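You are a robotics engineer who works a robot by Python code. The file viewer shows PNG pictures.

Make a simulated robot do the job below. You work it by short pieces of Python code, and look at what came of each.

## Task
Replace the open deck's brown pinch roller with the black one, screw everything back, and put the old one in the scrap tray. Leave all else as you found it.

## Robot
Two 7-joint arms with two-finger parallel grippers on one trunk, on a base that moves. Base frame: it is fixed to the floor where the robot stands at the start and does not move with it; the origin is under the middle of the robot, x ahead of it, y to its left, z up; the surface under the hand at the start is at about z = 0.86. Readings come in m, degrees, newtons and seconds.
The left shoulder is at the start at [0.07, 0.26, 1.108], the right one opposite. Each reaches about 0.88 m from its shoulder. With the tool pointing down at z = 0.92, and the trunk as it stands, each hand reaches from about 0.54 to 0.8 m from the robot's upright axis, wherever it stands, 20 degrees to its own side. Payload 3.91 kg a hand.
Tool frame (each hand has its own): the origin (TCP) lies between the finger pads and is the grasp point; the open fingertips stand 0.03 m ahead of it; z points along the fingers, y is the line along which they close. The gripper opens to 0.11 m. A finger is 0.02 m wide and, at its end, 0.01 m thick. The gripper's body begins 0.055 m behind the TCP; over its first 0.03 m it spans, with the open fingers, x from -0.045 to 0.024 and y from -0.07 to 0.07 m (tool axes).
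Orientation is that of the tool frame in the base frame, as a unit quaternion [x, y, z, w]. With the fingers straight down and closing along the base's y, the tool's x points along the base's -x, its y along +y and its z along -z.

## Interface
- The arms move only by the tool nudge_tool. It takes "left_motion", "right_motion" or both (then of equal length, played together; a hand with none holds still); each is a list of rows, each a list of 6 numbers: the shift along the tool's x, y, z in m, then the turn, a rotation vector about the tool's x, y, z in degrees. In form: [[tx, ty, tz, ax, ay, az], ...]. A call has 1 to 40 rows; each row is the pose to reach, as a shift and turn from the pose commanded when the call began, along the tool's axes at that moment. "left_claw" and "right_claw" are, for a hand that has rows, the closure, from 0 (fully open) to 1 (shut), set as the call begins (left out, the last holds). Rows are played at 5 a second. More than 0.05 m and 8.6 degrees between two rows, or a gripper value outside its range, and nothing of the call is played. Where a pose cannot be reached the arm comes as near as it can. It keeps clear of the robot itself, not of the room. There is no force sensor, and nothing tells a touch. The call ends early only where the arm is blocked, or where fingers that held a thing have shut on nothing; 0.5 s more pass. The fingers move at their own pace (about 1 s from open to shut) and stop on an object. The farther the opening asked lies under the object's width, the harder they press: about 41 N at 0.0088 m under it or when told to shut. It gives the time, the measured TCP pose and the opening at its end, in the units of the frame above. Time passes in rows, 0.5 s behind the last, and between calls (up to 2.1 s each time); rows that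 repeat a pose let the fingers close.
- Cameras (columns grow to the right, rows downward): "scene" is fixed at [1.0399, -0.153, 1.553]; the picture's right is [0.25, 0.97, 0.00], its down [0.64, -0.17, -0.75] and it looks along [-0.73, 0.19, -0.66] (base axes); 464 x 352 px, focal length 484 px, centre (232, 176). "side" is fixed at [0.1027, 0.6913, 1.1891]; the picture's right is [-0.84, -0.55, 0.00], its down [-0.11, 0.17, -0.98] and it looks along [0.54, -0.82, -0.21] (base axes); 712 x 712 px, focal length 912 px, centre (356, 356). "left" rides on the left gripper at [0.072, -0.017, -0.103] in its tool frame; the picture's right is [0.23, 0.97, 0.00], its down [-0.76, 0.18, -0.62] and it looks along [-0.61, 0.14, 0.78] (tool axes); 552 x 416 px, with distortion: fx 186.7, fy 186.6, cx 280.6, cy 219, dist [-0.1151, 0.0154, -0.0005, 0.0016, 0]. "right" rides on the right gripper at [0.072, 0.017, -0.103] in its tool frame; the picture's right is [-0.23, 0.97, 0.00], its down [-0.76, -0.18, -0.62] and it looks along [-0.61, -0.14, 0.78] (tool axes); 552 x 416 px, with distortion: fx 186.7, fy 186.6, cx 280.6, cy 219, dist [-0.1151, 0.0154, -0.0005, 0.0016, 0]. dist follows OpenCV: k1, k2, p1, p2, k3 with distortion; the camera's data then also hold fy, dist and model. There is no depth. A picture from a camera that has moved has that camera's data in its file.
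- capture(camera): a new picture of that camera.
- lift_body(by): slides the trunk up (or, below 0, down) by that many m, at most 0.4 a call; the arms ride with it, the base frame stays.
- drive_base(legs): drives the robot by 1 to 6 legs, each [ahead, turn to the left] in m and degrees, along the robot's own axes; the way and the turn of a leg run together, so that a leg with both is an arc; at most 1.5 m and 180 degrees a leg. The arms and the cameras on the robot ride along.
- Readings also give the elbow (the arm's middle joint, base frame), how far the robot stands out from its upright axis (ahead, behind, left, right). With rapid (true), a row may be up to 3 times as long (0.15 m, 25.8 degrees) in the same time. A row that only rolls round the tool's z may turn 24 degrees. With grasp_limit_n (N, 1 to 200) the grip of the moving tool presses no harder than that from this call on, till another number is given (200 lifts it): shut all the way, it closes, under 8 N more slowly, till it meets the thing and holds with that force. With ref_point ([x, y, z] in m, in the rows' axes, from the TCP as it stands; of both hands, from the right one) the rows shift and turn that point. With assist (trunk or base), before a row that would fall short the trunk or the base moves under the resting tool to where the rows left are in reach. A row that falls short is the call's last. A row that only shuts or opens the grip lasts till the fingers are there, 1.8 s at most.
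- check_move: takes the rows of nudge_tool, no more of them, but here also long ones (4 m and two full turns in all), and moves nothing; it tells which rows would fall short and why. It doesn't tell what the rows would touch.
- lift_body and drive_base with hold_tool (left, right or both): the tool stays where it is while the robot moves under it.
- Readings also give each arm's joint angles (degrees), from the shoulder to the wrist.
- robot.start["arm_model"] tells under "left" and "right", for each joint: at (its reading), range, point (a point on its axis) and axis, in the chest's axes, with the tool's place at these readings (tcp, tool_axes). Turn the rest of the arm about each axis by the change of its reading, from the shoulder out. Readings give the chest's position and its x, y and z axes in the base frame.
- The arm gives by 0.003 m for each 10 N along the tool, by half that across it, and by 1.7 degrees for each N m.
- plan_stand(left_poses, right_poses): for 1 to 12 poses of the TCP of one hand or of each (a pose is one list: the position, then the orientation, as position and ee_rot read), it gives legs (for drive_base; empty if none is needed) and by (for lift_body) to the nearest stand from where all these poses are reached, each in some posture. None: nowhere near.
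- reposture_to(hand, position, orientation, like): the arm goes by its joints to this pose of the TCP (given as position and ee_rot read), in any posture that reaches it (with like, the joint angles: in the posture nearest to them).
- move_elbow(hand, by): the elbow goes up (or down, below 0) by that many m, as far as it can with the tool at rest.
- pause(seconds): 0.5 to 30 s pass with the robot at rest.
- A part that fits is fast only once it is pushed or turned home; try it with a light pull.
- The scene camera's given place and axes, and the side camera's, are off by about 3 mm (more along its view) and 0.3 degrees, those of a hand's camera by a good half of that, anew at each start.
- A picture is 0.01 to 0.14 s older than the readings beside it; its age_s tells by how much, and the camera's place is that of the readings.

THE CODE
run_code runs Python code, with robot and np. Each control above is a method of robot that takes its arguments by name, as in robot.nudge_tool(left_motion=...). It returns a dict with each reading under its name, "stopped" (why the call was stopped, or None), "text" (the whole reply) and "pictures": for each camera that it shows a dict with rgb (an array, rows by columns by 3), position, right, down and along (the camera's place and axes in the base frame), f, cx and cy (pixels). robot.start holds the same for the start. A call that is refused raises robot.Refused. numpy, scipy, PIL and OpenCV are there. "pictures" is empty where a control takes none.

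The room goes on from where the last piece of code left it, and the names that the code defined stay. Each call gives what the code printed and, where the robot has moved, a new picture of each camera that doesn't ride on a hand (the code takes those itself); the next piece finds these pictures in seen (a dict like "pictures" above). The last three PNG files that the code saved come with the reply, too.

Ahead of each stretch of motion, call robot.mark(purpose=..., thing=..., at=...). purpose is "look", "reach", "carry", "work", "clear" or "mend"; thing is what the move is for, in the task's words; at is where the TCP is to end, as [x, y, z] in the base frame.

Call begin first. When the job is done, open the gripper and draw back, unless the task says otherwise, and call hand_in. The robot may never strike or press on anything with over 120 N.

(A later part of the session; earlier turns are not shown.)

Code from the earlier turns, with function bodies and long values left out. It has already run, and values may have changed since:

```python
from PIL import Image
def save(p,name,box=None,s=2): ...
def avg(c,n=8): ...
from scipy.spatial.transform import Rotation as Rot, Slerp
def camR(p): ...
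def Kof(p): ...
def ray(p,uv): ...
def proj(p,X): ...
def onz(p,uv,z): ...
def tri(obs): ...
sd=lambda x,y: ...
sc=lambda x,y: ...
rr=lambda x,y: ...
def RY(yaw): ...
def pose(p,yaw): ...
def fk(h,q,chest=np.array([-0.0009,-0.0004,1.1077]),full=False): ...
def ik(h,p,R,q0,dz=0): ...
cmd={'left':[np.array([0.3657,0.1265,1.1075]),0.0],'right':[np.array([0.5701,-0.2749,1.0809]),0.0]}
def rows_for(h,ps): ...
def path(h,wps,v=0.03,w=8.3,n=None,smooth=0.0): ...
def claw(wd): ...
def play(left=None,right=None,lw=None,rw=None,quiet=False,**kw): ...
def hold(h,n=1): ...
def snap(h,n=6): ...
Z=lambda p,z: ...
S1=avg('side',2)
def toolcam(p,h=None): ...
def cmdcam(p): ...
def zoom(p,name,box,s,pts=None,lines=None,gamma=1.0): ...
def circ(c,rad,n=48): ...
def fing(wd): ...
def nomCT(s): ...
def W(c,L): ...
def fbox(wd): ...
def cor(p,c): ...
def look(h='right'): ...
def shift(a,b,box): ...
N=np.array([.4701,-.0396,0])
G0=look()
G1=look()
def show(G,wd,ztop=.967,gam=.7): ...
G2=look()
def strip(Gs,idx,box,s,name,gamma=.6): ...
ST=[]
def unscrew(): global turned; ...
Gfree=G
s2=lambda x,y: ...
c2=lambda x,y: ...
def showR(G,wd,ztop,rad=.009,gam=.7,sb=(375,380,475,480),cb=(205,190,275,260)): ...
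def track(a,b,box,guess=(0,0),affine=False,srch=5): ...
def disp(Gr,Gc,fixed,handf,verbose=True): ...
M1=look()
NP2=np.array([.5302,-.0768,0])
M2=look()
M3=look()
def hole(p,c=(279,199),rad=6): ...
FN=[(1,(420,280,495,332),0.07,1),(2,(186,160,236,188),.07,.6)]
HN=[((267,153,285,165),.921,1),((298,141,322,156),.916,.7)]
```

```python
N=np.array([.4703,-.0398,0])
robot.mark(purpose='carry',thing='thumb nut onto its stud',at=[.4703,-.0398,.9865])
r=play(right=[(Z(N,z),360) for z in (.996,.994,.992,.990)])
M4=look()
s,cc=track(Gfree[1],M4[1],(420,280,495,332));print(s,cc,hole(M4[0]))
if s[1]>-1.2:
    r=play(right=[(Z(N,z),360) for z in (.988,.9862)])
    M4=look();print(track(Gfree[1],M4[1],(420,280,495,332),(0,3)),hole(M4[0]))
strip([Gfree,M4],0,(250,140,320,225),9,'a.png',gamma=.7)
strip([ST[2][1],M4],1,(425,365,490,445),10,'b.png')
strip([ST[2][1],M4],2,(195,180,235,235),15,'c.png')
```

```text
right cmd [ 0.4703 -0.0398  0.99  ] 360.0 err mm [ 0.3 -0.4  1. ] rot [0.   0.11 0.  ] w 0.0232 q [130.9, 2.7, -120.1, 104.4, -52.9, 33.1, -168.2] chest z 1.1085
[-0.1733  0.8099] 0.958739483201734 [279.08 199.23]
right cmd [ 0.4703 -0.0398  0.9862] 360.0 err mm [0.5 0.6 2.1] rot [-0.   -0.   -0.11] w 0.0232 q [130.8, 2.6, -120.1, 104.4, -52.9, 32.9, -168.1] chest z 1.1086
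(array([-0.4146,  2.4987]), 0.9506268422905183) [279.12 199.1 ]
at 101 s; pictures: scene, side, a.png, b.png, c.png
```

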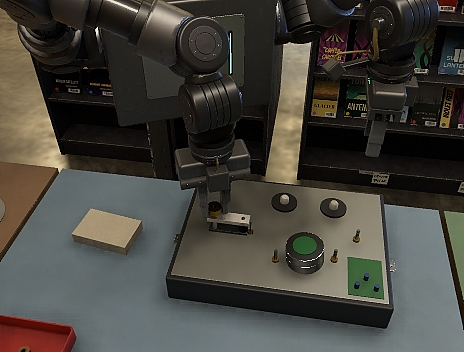

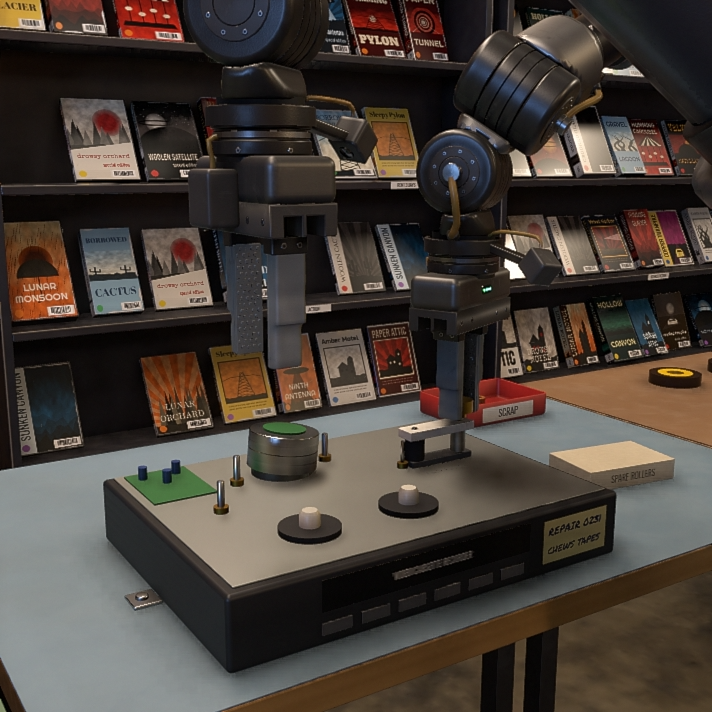

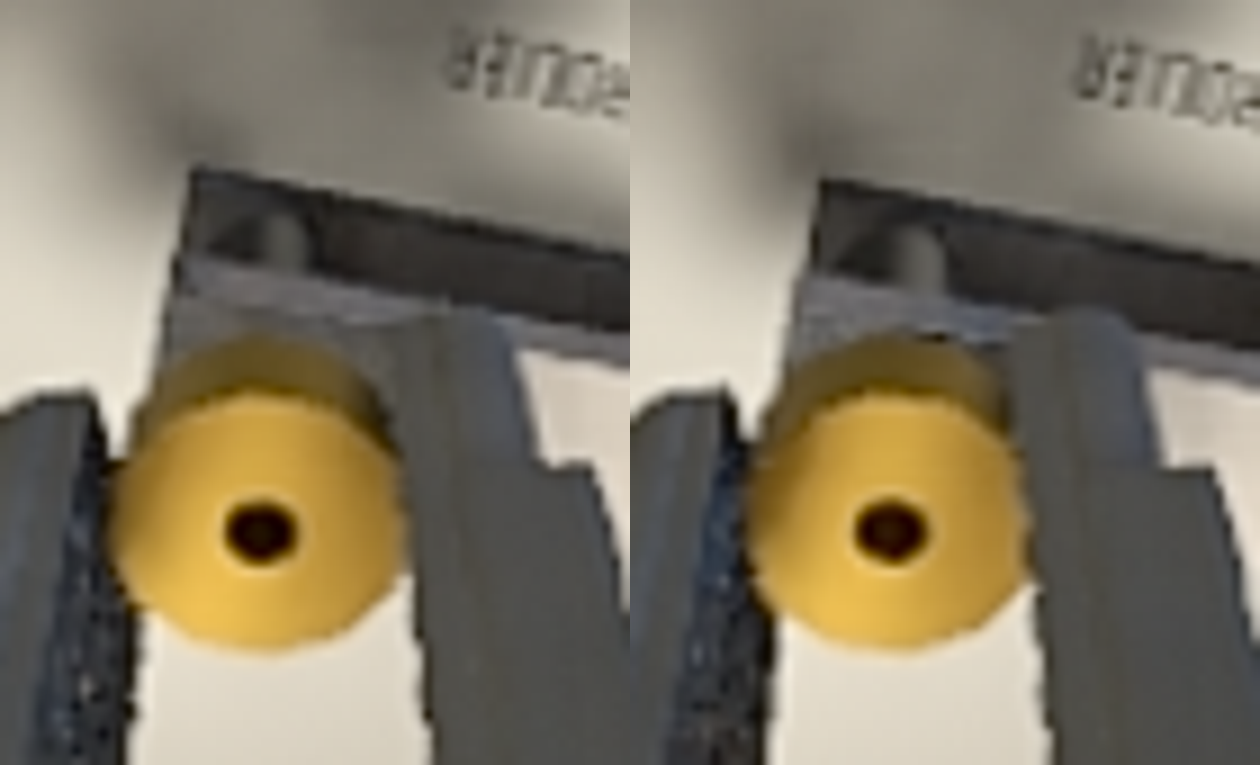

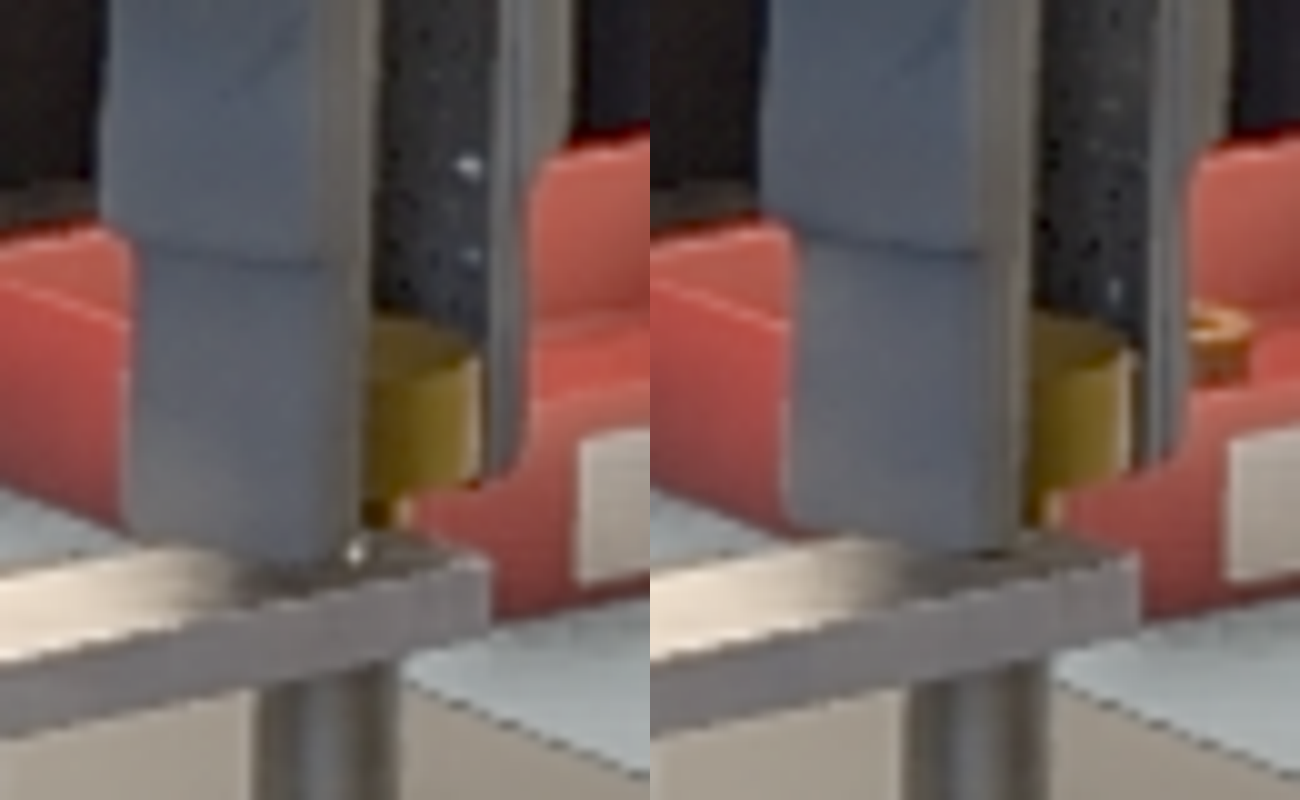

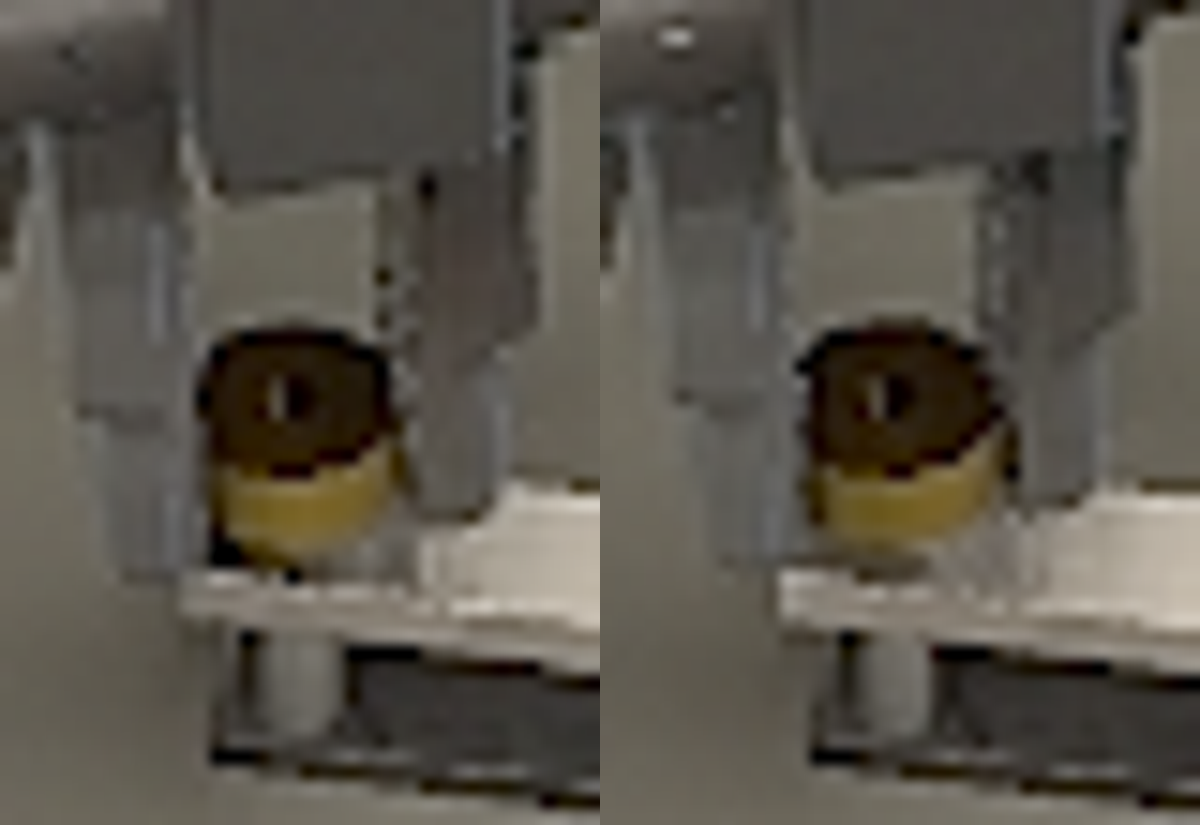

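```python
N=np.array([.4702,-.0396,0])
robot.mark(purpose='work',thing='thumb nut: screw down',at=[.4702,-.0396,.9835])
r=play(right=path('right',[(Z(N,.9855),30)],w=23.7))
back=330.
W1=look()
r=play(right=hold('right')+path('right',[(Z(N,.9865),360)],w=23.7),rw=0.034)
W2=look();print(hole(W1[0]),hole(W2[0]))
strip([W1,W2],0,(250,140,320,225),9,'a.png',gamma=.7)
strip([(0,S1),ST[1][1],M4,W2],1,(438,380,480,445),8,'b.png')
```

```text
right cmd [ 0.4702 -0.0396  0.9855] 30.0 err mm [ 0.5 -2.1  2. ] rot [-0.08 -0.14 -0.2 ] w 0.0232 q [121.5, 5.8, -105.8, 102.5, -71.0, 27.8, 157.2] chest z 1.1069
right cmd [ 0.4702 -0.0396  0.9865] 360.0 err mm [-0.7  1.2 -0.9] rot [-0.   -0.11  0.23] w 0.0343 q [137.6, -1.9, -131.5, 106.1, -36.9, 35.3, -163.0] chest z 1.1069
[278.75 198.2 ] [278.31 202.19]
at 108 s; pictures: scene, side, a.png, b.png
```

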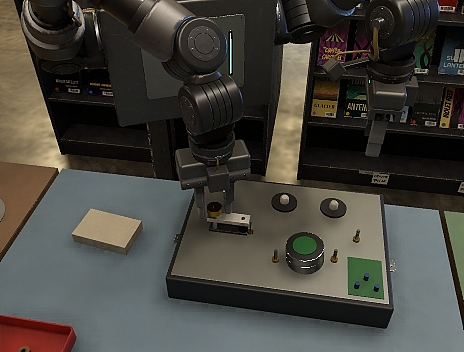

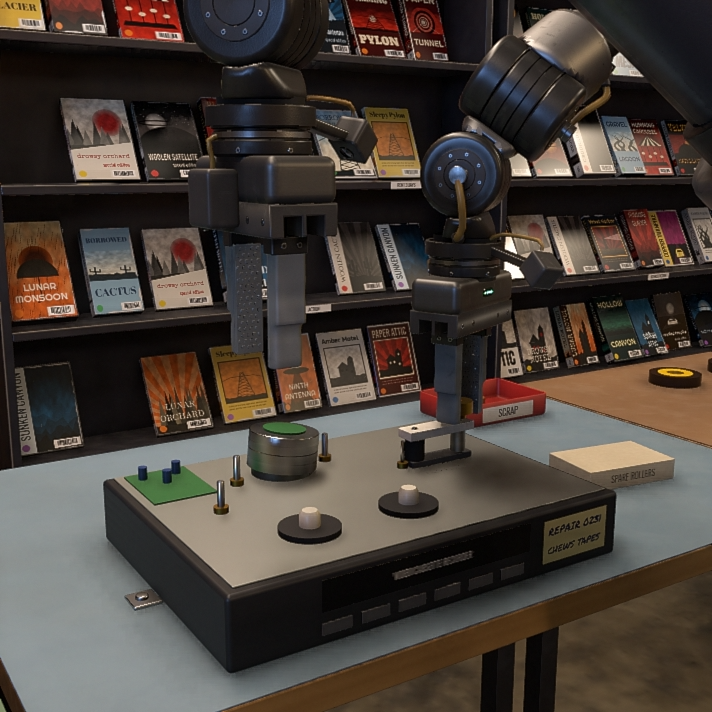

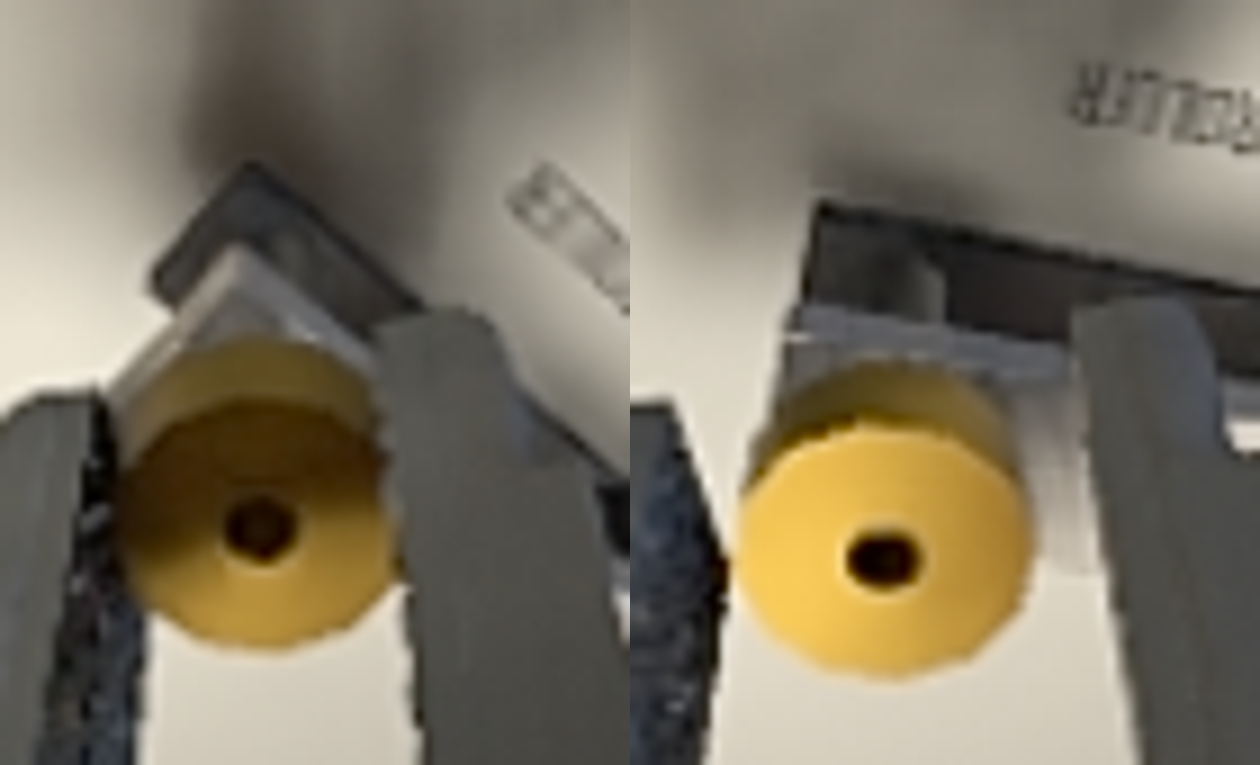

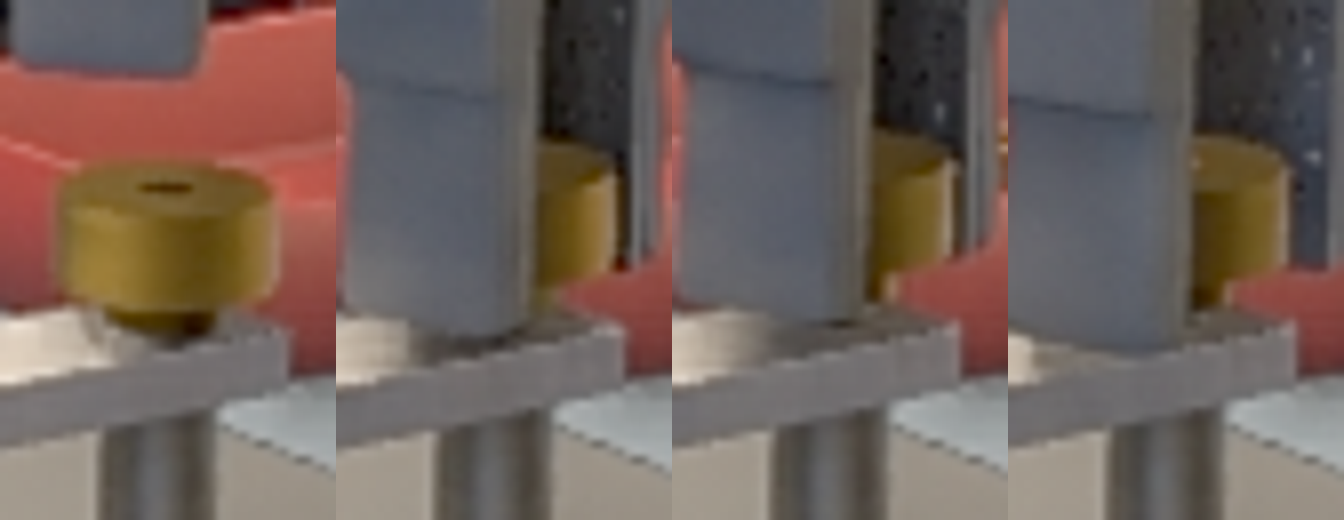

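```python
def nuth(p):
    a=p['rgb'][385:425,464:469].astype(float);y=((a[...,1]-a[...,2])/(a.sum(2)+10)).mean(1)
    m=y.max();i=np.argmax(y>m*.5);top=385+i-1+(m*.5-y[i-1])/(y[i]-y[i-1])
    return round(float(top),2)
print('start',nuth(S1),[nuth(g[1]) for g in (G1,G2,ST[0][1],ST[1][1],ST[2][1],Gfree,M4,W2)])
WS=[]
def screw(dx=0,dy=0):
    global back
    z=.9840+max(0,1440-back)/360e3
    r=play(right=[(Z(N,z)+[dx,dy,0],360)]*2+[(Z(N,z-.0012*t)+np.array([dx,dy,0])*(1-t),360-330*t) for t in np.linspace(0,1,15)[1:]],rw=0.0)
    back+=330;Wa=look()
    r2=play(right=hold('right')+path('right',[(Z(N,z-.0009),360)],w=23.7),rw=0.034)
    Wb=look();WS.append((Wa,Wb,r));print('back',back,'nut top row',nuth(Wb[1]),hole(Wa[0]),hole(Wb[0]))
screw(.0008,-.0005)
screw()
strip([WS[-1][0],WS[-1][1]],0,(250,140,320,225),9,'a.png',gamma=.7)
strip([(0,S1),W2,WS[0][1],WS[1][1]],1,(438,380,480,445),8,'b.png')
```

```text
start 400.94 [400.38, 400.61, 399.11, 396.65, 397.45, 394.37, 396.88, 397.2]
right cmd [ 0.4702 -0.0396  0.9859] 30.0 err mm [ 0.4 -0.9 -0.3] rot [-0.08 -0.14 -0.09] w 0.0234 q [121.0, 5.8, -105.3, 102.5, -71.7, 27.4, 156.9] chest z 1.1073
right cmd [ 0.4702 -0.0396  0.9862] 360.0 err mm [0.7 1.2 0.2] rot [-0.11 -0.11  0.11] w 0.0344 q [137.0, -1.6, -131.0, 105.8, -37.9, 35.1, -163.6] chest z 1.108
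back 660.0 nut top row 397.72 [278.94 198.54] [278.4 199.8]
right cmd [ 0.4702 -0.0396  0.985 ] 30.0 err mm [ 0.3 -0.6 -0.3] rot [-0.08 -0.14 -0.23] w 0.0233 q [120.4, 5.9, -104.8, 102.5, -72.2, 26.8, 157.2] chest z 1.1087
right cmd [ 0.4702 -0.0396  0.9853] 360.0 err mm [-1.4  0.   0.2] rot [ 0.11 -0.11  0.46] w 0.0344 q [138.5, -2.7, -133.5, 106.3, -34.0, 35.5, -162.4] chest z 1.1086
back 990.0 nut top row 397.92 [278.9  199.43] [278.64 200.37]
at 123 s; pictures: scene, side, a.png, b.png
```

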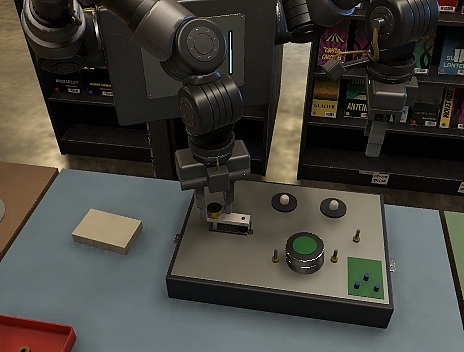

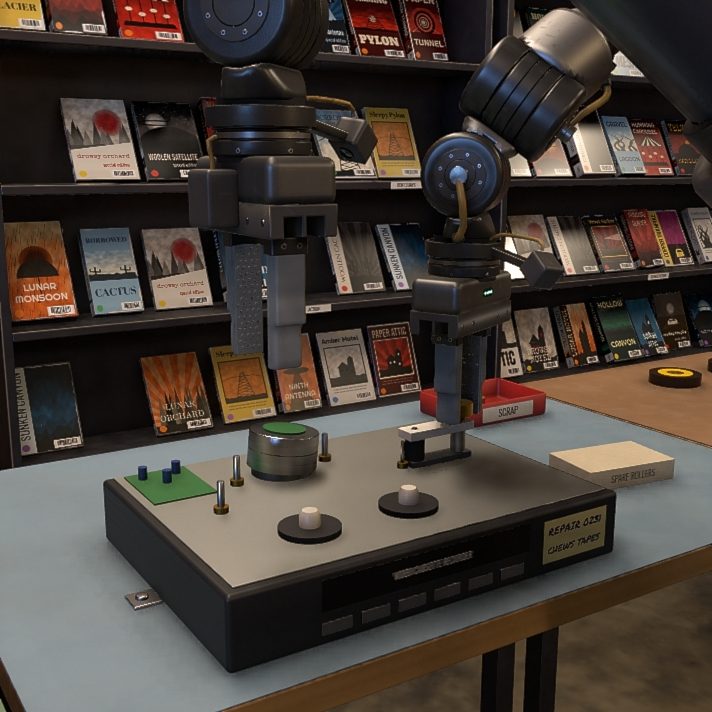

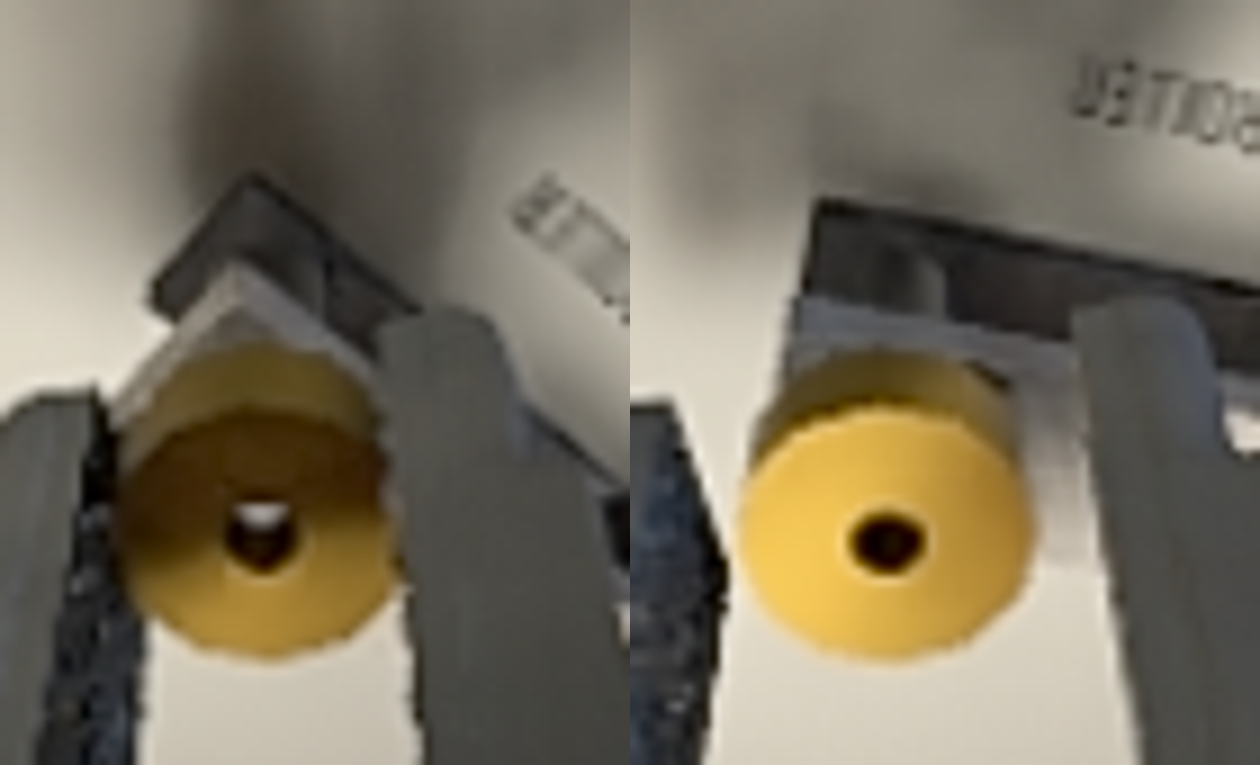

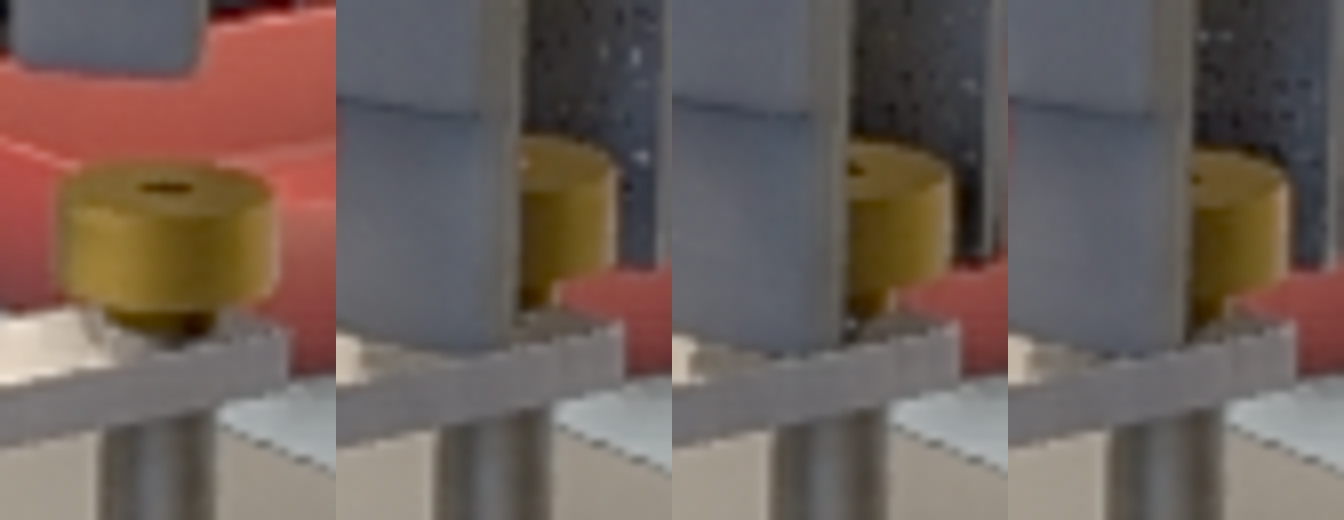

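```python
z=.9853
r=play(right=[(Z(N,z)+[.0005,0,0],360)]*2+[(Z(N,z-.0012*t),360-330*t) for t in np.linspace(0,1,15)[1:]],rw=0.0)
back+=330;Wa=look()
e=(Rot.from_quat(r['right_ee_rot'])*RY(30).inv()).as_rotvec(degrees=True)
if e[2]<0.25 and r['right_gripper_width']<0.0238:
    r=play(right=hold('right')+path('right',[(Z(N,.9845),360)],w=23.7),rw=0.034)
Wb=look()
strip([Wa,Wb],0,(250,140,320,225),9,'a.png',gamma=.7)
strip([(0,S1),WS[1][1],Wb],1,(438,385,480,440),11,'b.png')
```

```text
right cmd [ 0.4702 -0.0396  0.9841] 30.0 err mm [ 2.1 -0.3 -0.2] rot [-0.19 -0.17 -0.2 ] w 0.0232 q [121.0, 5.7, -105.7, 102.3, -71.3, 27.4, 157.0] chest z 1.1075
right cmd [ 0.4702 -0.0396  0.9845] 360.0 err mm [ 0.2 -0.1  0.4] rot [ 0.11 -0.11  0.23] w 0.0345 q [137.3, -1.8, -131.4, 106.0, -37.1, 35.3, -163.3] chest z 1.1064
at 131 s; pictures: scene, side, a.png, b.png
```

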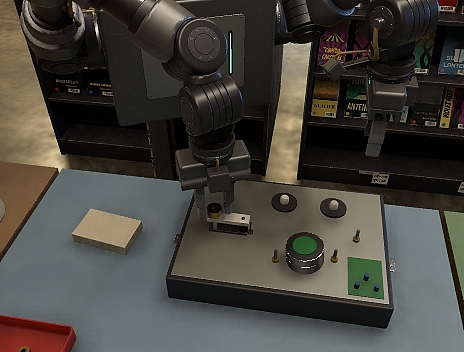

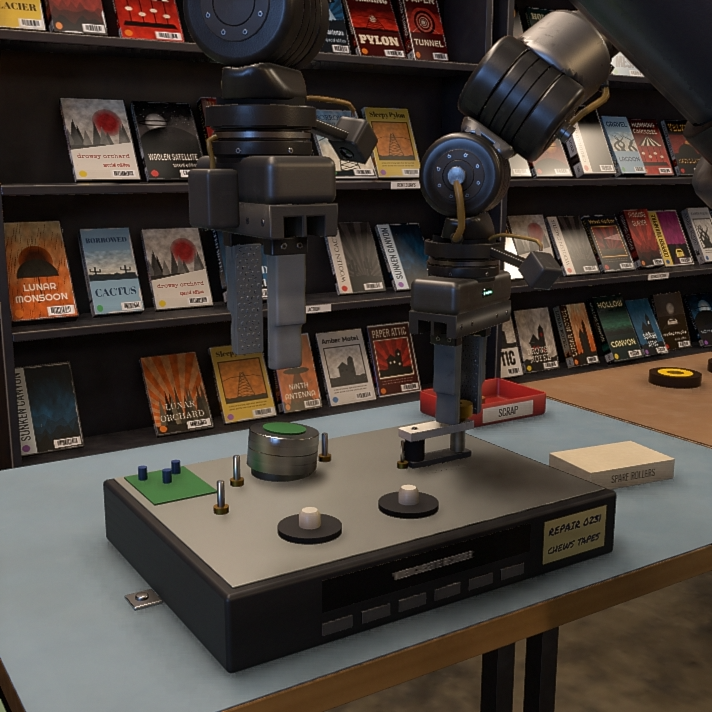

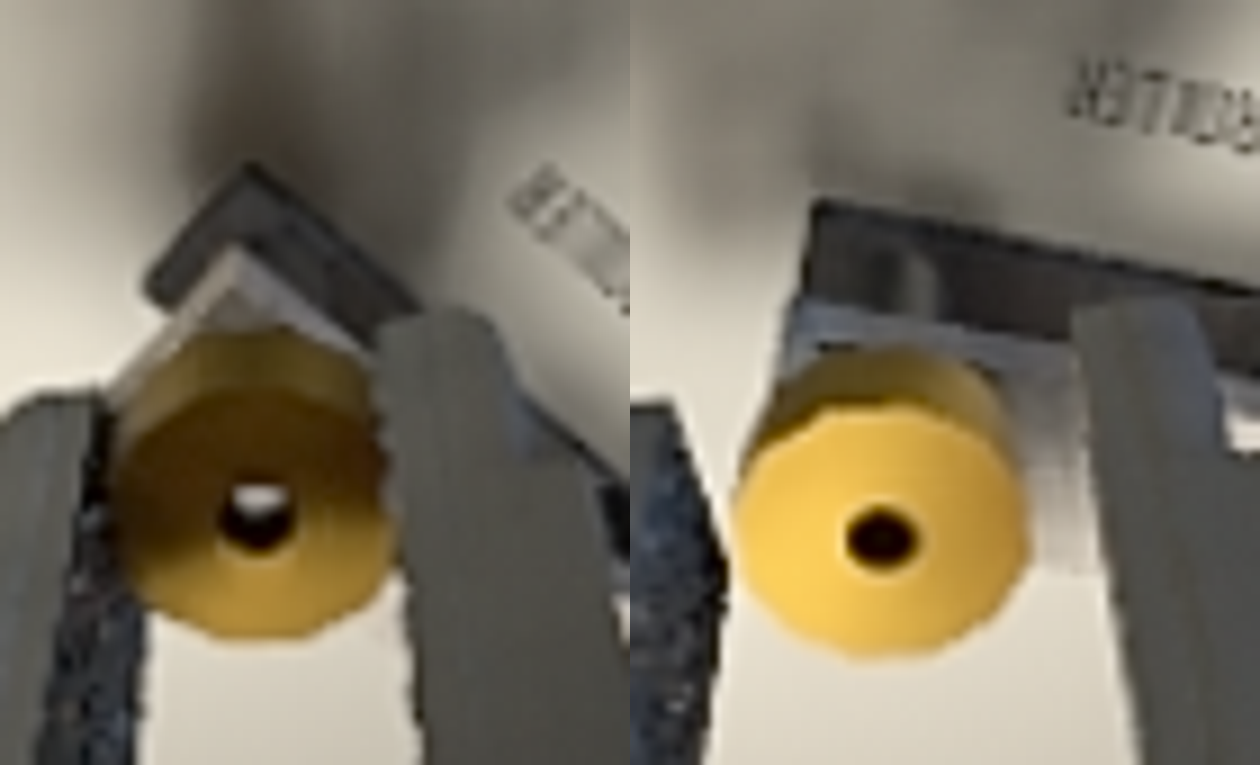

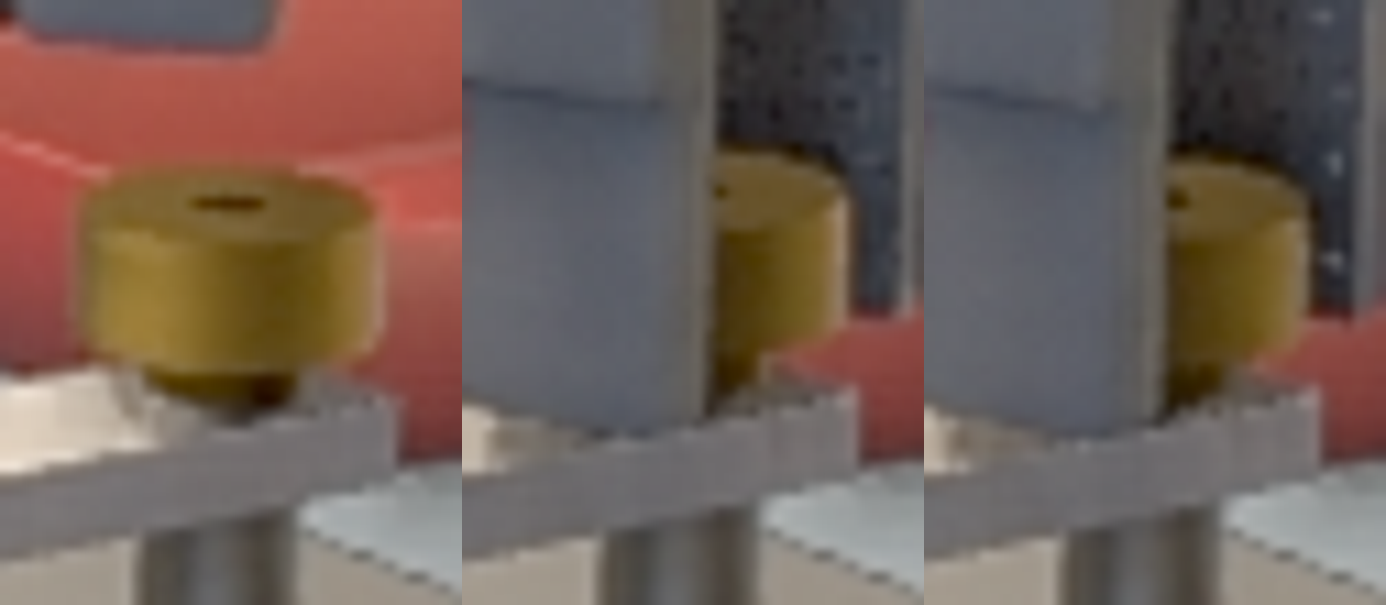

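```python
TS=[]
def yawerr(r): return (Rot.from_quat(r['right_ee_rot'])*RY(cmd['right'][1]).inv()).as_rotvec(degrees=True)[2]
r=play(right=[(Z(N,.9845)+[.0003,-.0004,0],360)]*2+[(Z(N,.9843),y) for y in (340,320,300,280)],rw=0.0)
TS.append((look(),r))
while cmd['right'][1]>100 and yawerr(r)<0.6 and r['right_gripper_width']<0.0239:
    y=cmd['right'][1]
    r=play(right=[(Z(N,.9842),y-20),(Z(N,.9842),y-40)]);TS.append((look(),r))
strip([t[0] for t in TS[-4:]],0,(257,172,301,218),8,'a.png',gamma=.7)
strip([(0,S1),TS[-1][0]],1,(395,385,485,470),7,'b.png')
```

```text
right cmd [ 0.4702 -0.0396  0.9843] 280.0 err mm [0.  1.4 0.1] rot [-0.   -0.   -0.34] w 0.0246 q [130.8, 2.1, -120.8, 104.5, -52.1, 32.7, -87.6] chest z 1.1065
at 134 s; pictures: scene, side, a.png, b.png
```

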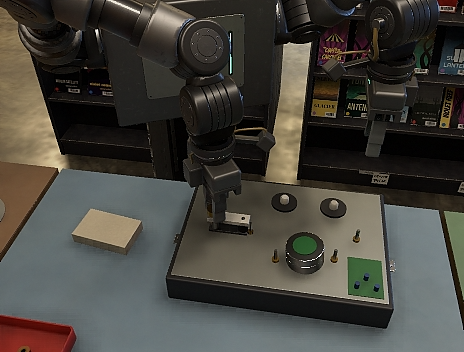

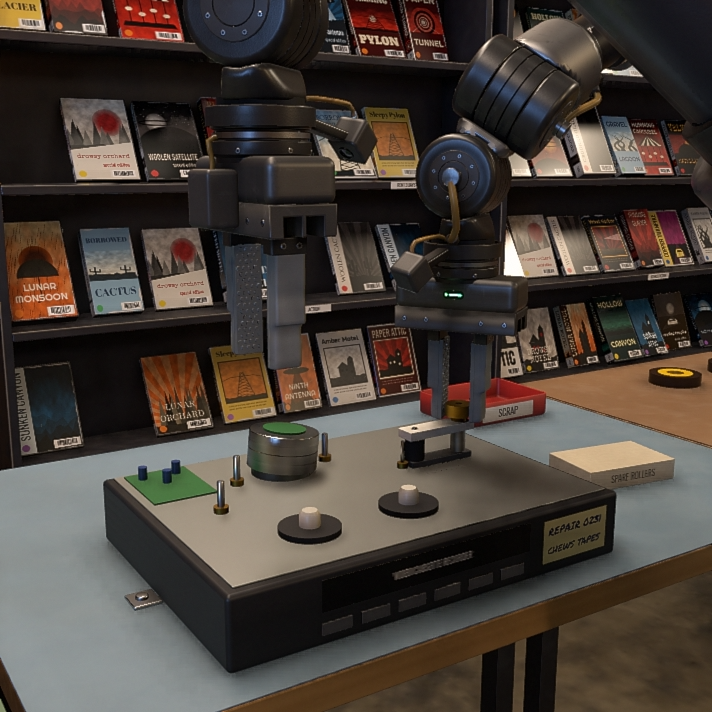

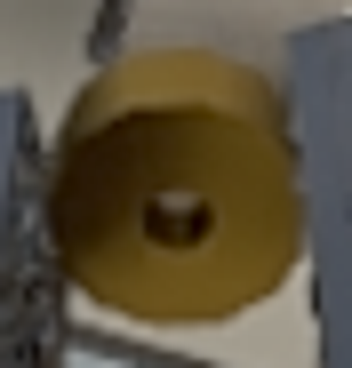

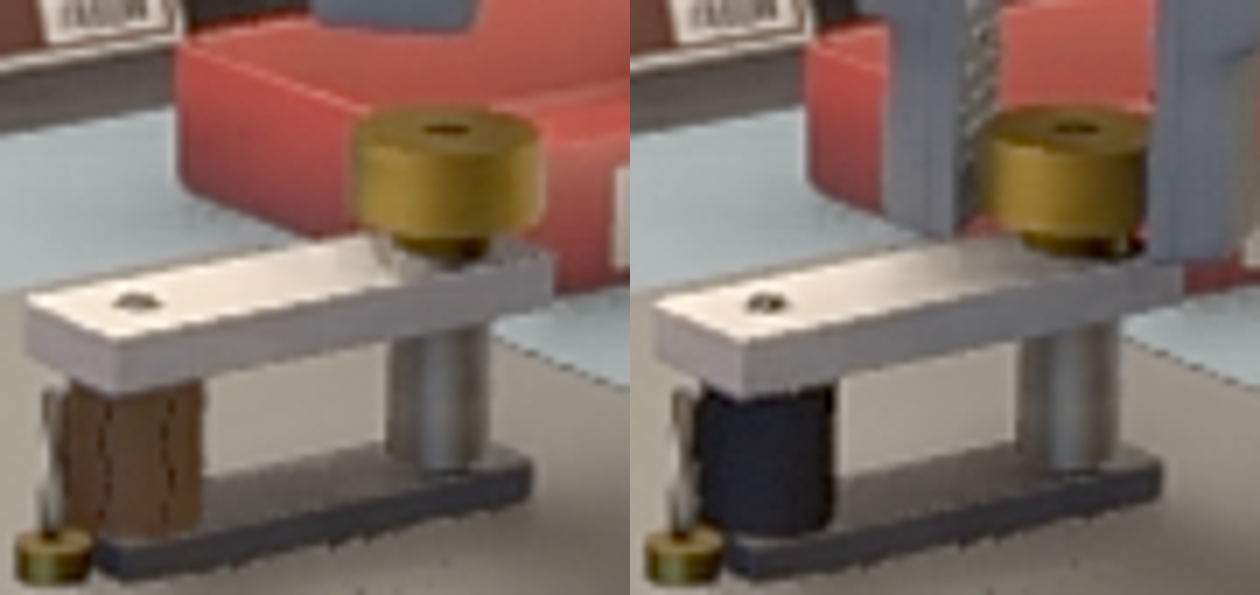

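```python
w0=r['right_gripper_width']
print('plate',track(S1,TS[-1][0][1],(397,424,434,438)),'nut',track(S1,TS[-1][0][1],(451,401,466,422)))
for k in range(3):
    y=cmd['right'][1]
    r=play(right=[(Z(N,.9842),y-20),(Z(N,.9842),y-40)]);TS.append((look(),r))
    print('plate',track(S1,TS[-1][0][1],(397,424,430,438)))
    if yawerr(r)>0.4 or abs(r['right_gripper_width']-w0)>0.0004 or r['stopped']: break
strip([t[0] for t in TS[-4:]],0,(257,172,301,218),8,'a.png',gamma=.7)
strip([(0,S1),TS[-1][0]],1,(395,385,485,470),7,'b.png')
```

```text
plate (array([-0.2783,  0.2849]), 0.9773915298271617) nut (array([ 0.3324, -0.0826]), 0.9022437413960044)
right cmd [ 0.4702 -0.0396  0.9842] 240.0 err mm [2.4 1.8 0.4] rot [-0.16  0.04 -0.16] w 0.0246 q [128.2, 3.4, -116.7, 104.0, -57.5, 31.4, -49.3] chest z 1.1081
plate (array([-0.1215,  0.0113]), 0.9913647762255583)
right cmd [ 0.4702 -0.0396  0.9842] 200.0 err mm [0.6 0.2 0.3] rot [-0.07 -0.25 -0.44] w 0.0246 q [125.7, 4.6, -112.8, 103.8, -62.4, 29.8, -10.3] chest z 1.1077
plate (array([-0.2057, -0.2877]), 0.9823504253718642)
right cmd [ 0.4702 -0.0396  0.9842] 160.0 err mm [-0.3  0.   0.8] rot [-0.15 -0.21  0.08] w 0.0231 q [122.5, 5.4, -107.9, 102.9, -68.6, 28.2, 27.6] chest z 1.1086
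plate (array([-0.2044, -0.2486]), 0.9861518850836068)
at 137 s; pictures: scene, side, a.png, b.png
```

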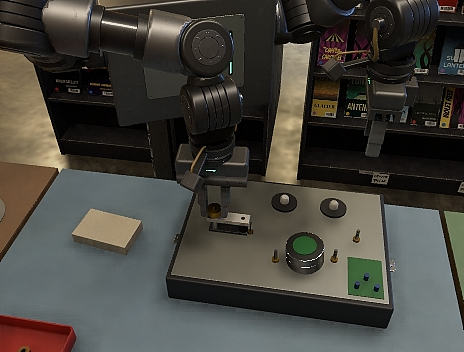

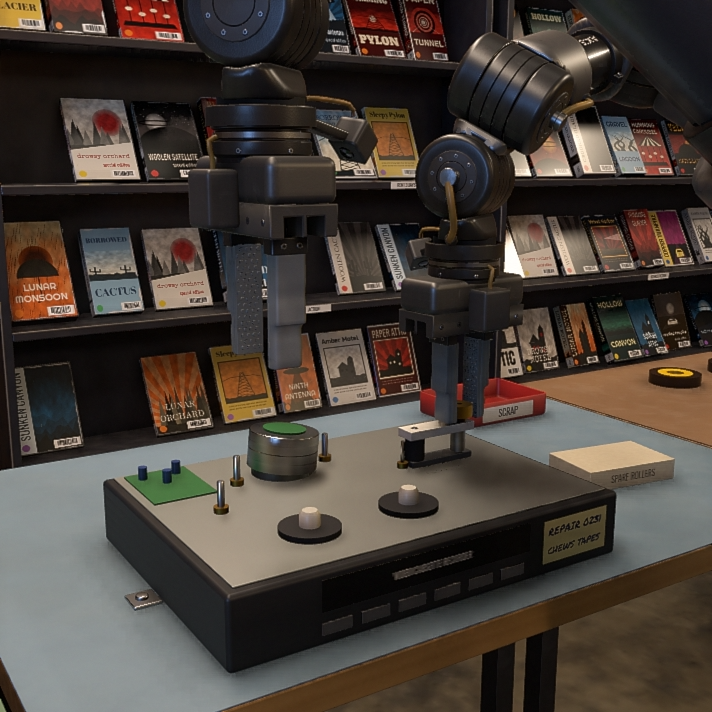

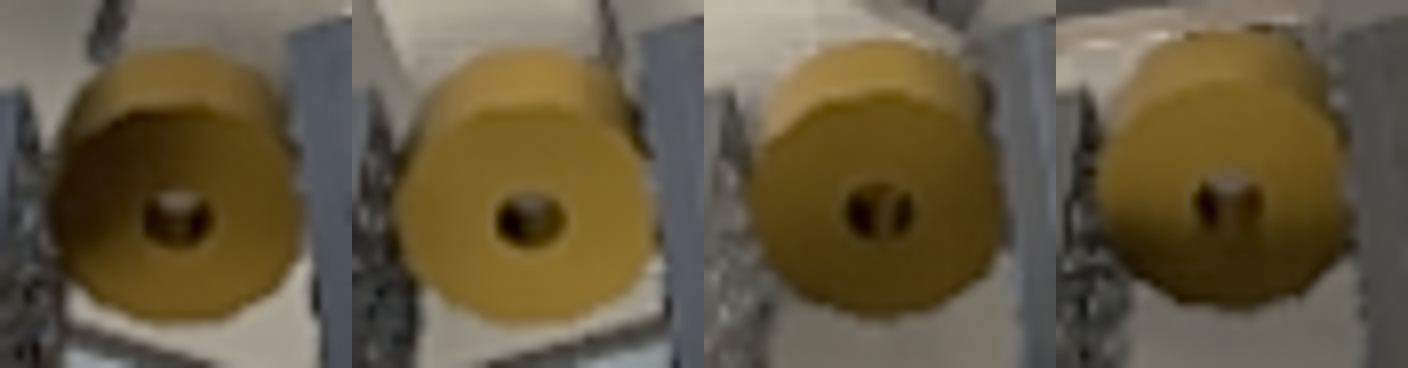

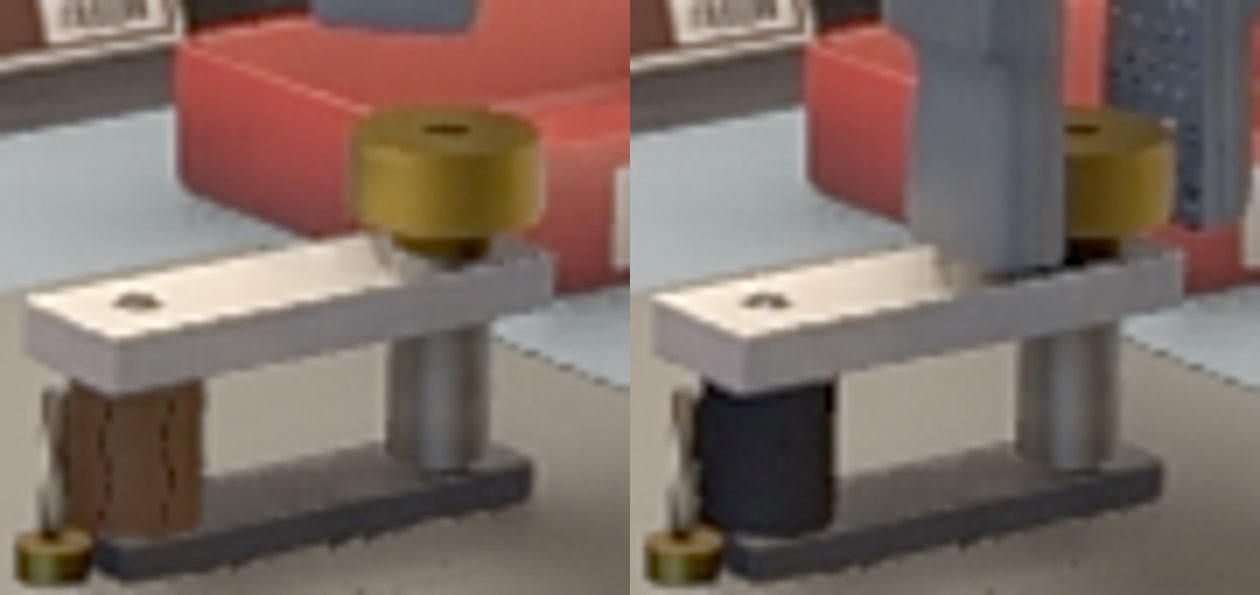

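```python
from scipy.ndimage import map_coordinates
def rect(p,c,dz=.0175,half=.017,n=340):
    Ht=cor(toolcam(p),'right');X=onz(Ht,c,dz);g=np.linspace(-half,half,n);yy,xx=np.meshgrid(g,-g)
    uv=proj(Ht,np.c_[xx.ravel()+X[0],yy.ravel()+X[1],np.full(n*n,dz)])-.5
    return np.stack([map_coordinates(p['rgb'][...,k],[uv[:,1],uv[:,0]],order=3).reshape(n,n) for k in range(3)],2)
def phase(p,c):
    im=rect(p,c).mean(2);an=np.radians(np.r_[np.arange(-50,51,2),np.arange(130,231,2)]);rs=np.arange(108,145,.25);R=[]
    for a in an:
        v=map_coordinates(im,[169.5-rs*np.cos(a),169.5+rs*np.sin(a)],order=1);g=np.abs(np.gradient(v))**3;R.append((g*rs).sum()/g.sum())
    R=np.array(R);out=[]
    for n in (10,12,14,16):
        Am=np.c_[np.ones(len(an)),np.cos(an),np.sin(an),np.cos(2*an),np.sin(2*an),np.cos(3*an),np.cos(n*an),np.sin(n*an)];co=np.linalg.lstsq(Am,R,rcond=None)[0]
        out.append((n,round(float(np.hypot(*co[-2:])),2),round(float(np.degrees(np.arctan2(co[-1],co[-2]))/n),1)))
    return out
cs=[(279.2,199.2),(279.3,199.3),(279,198.5),(278.6,197.7)]
for t,c in zip(TS,cs): print(t[0][0]['cmd'][1],phase(t[0][0],c))
print('start',20,phase(G0[0],(279,198.6)))
Image.fromarray((255*(np.clip(np.concatenate([rect(t[0][0],c) for t,c in zip(TS,cs)],1),0,255)/255)**.6).astype(np.uint8)).save('a.png')
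```

```text
280.0 [(10, 1.68, -2.3), (12, 3.18, -5.2), (14, 2.01, -6.7), (16, 1.23, 10.7)]
240.0 [(10, 1.64, -1.4), (12, 2.1, -5.2), (14, 1.84, -7.6), (16, 0.73, -9.3)]
200.0 [(10, 2.0, -15.4), (12, 2.23, -13.0), (14, 0.56, 12.7), (16, 0.19, 6.0)]
160.0 [(10, 0.61, 5.5), (12, 1.91, 8.4), (14, 1.83, 7.1), (16, 0.18, -0.6)]
start 20 [(10, 1.06, -8.6), (12, 1.73, -12.4), (14, 1.55, 12.0), (16, 0.93, 5.8)]
at 137 s; pictures: a.png
```

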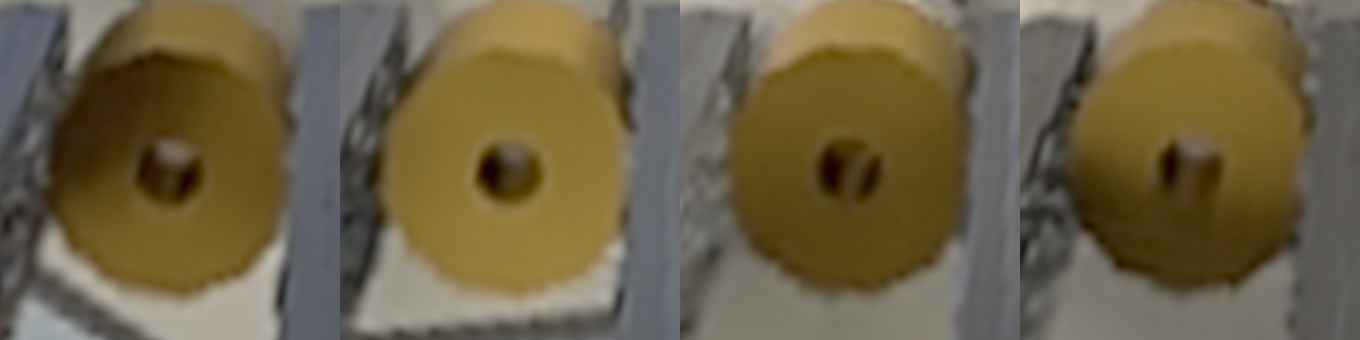

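```python
r=play(right=[(Z(N,.9842),152.5),(Z(N,.9842),145)]);TS.append((look(),r))
c=hole(TS[-1][0][0],(278.6,197.7));print(c,phase(TS[-1][0][0],(278.6,197.6)))
print('plate',track(S1,TS[-1][0][1],(397,424,430,438)))
Image.fromarray((255*(np.clip(np.concatenate([rect(t[0][0],(278.6,197.6)) for t in TS[-2:]],1),0,255)/255)**.6).astype(np.uint8)).resize((1360,680)).save('a.png')
```

```text
right cmd [ 0.4702 -0.0396  0.9842] 145.0 err mm [-0.3  0.3  0.7] rot [-0.14 -0.07  0.56] w 0.0245 q [121.8, 5.5, -106.9, 102.8, -69.6, 27.8, 41.9] chest z 1.1091
[277.   198.14] [(10, 2.08, -3.1), (12, 1.45, -1.6), (14, 0.54, 3.4), (16, 0.11, 5.2)]
plate (array([-0.2268, -0.2442]), 0.9858379296909466)
at 137 s; pictures: scene, side, a.png
```

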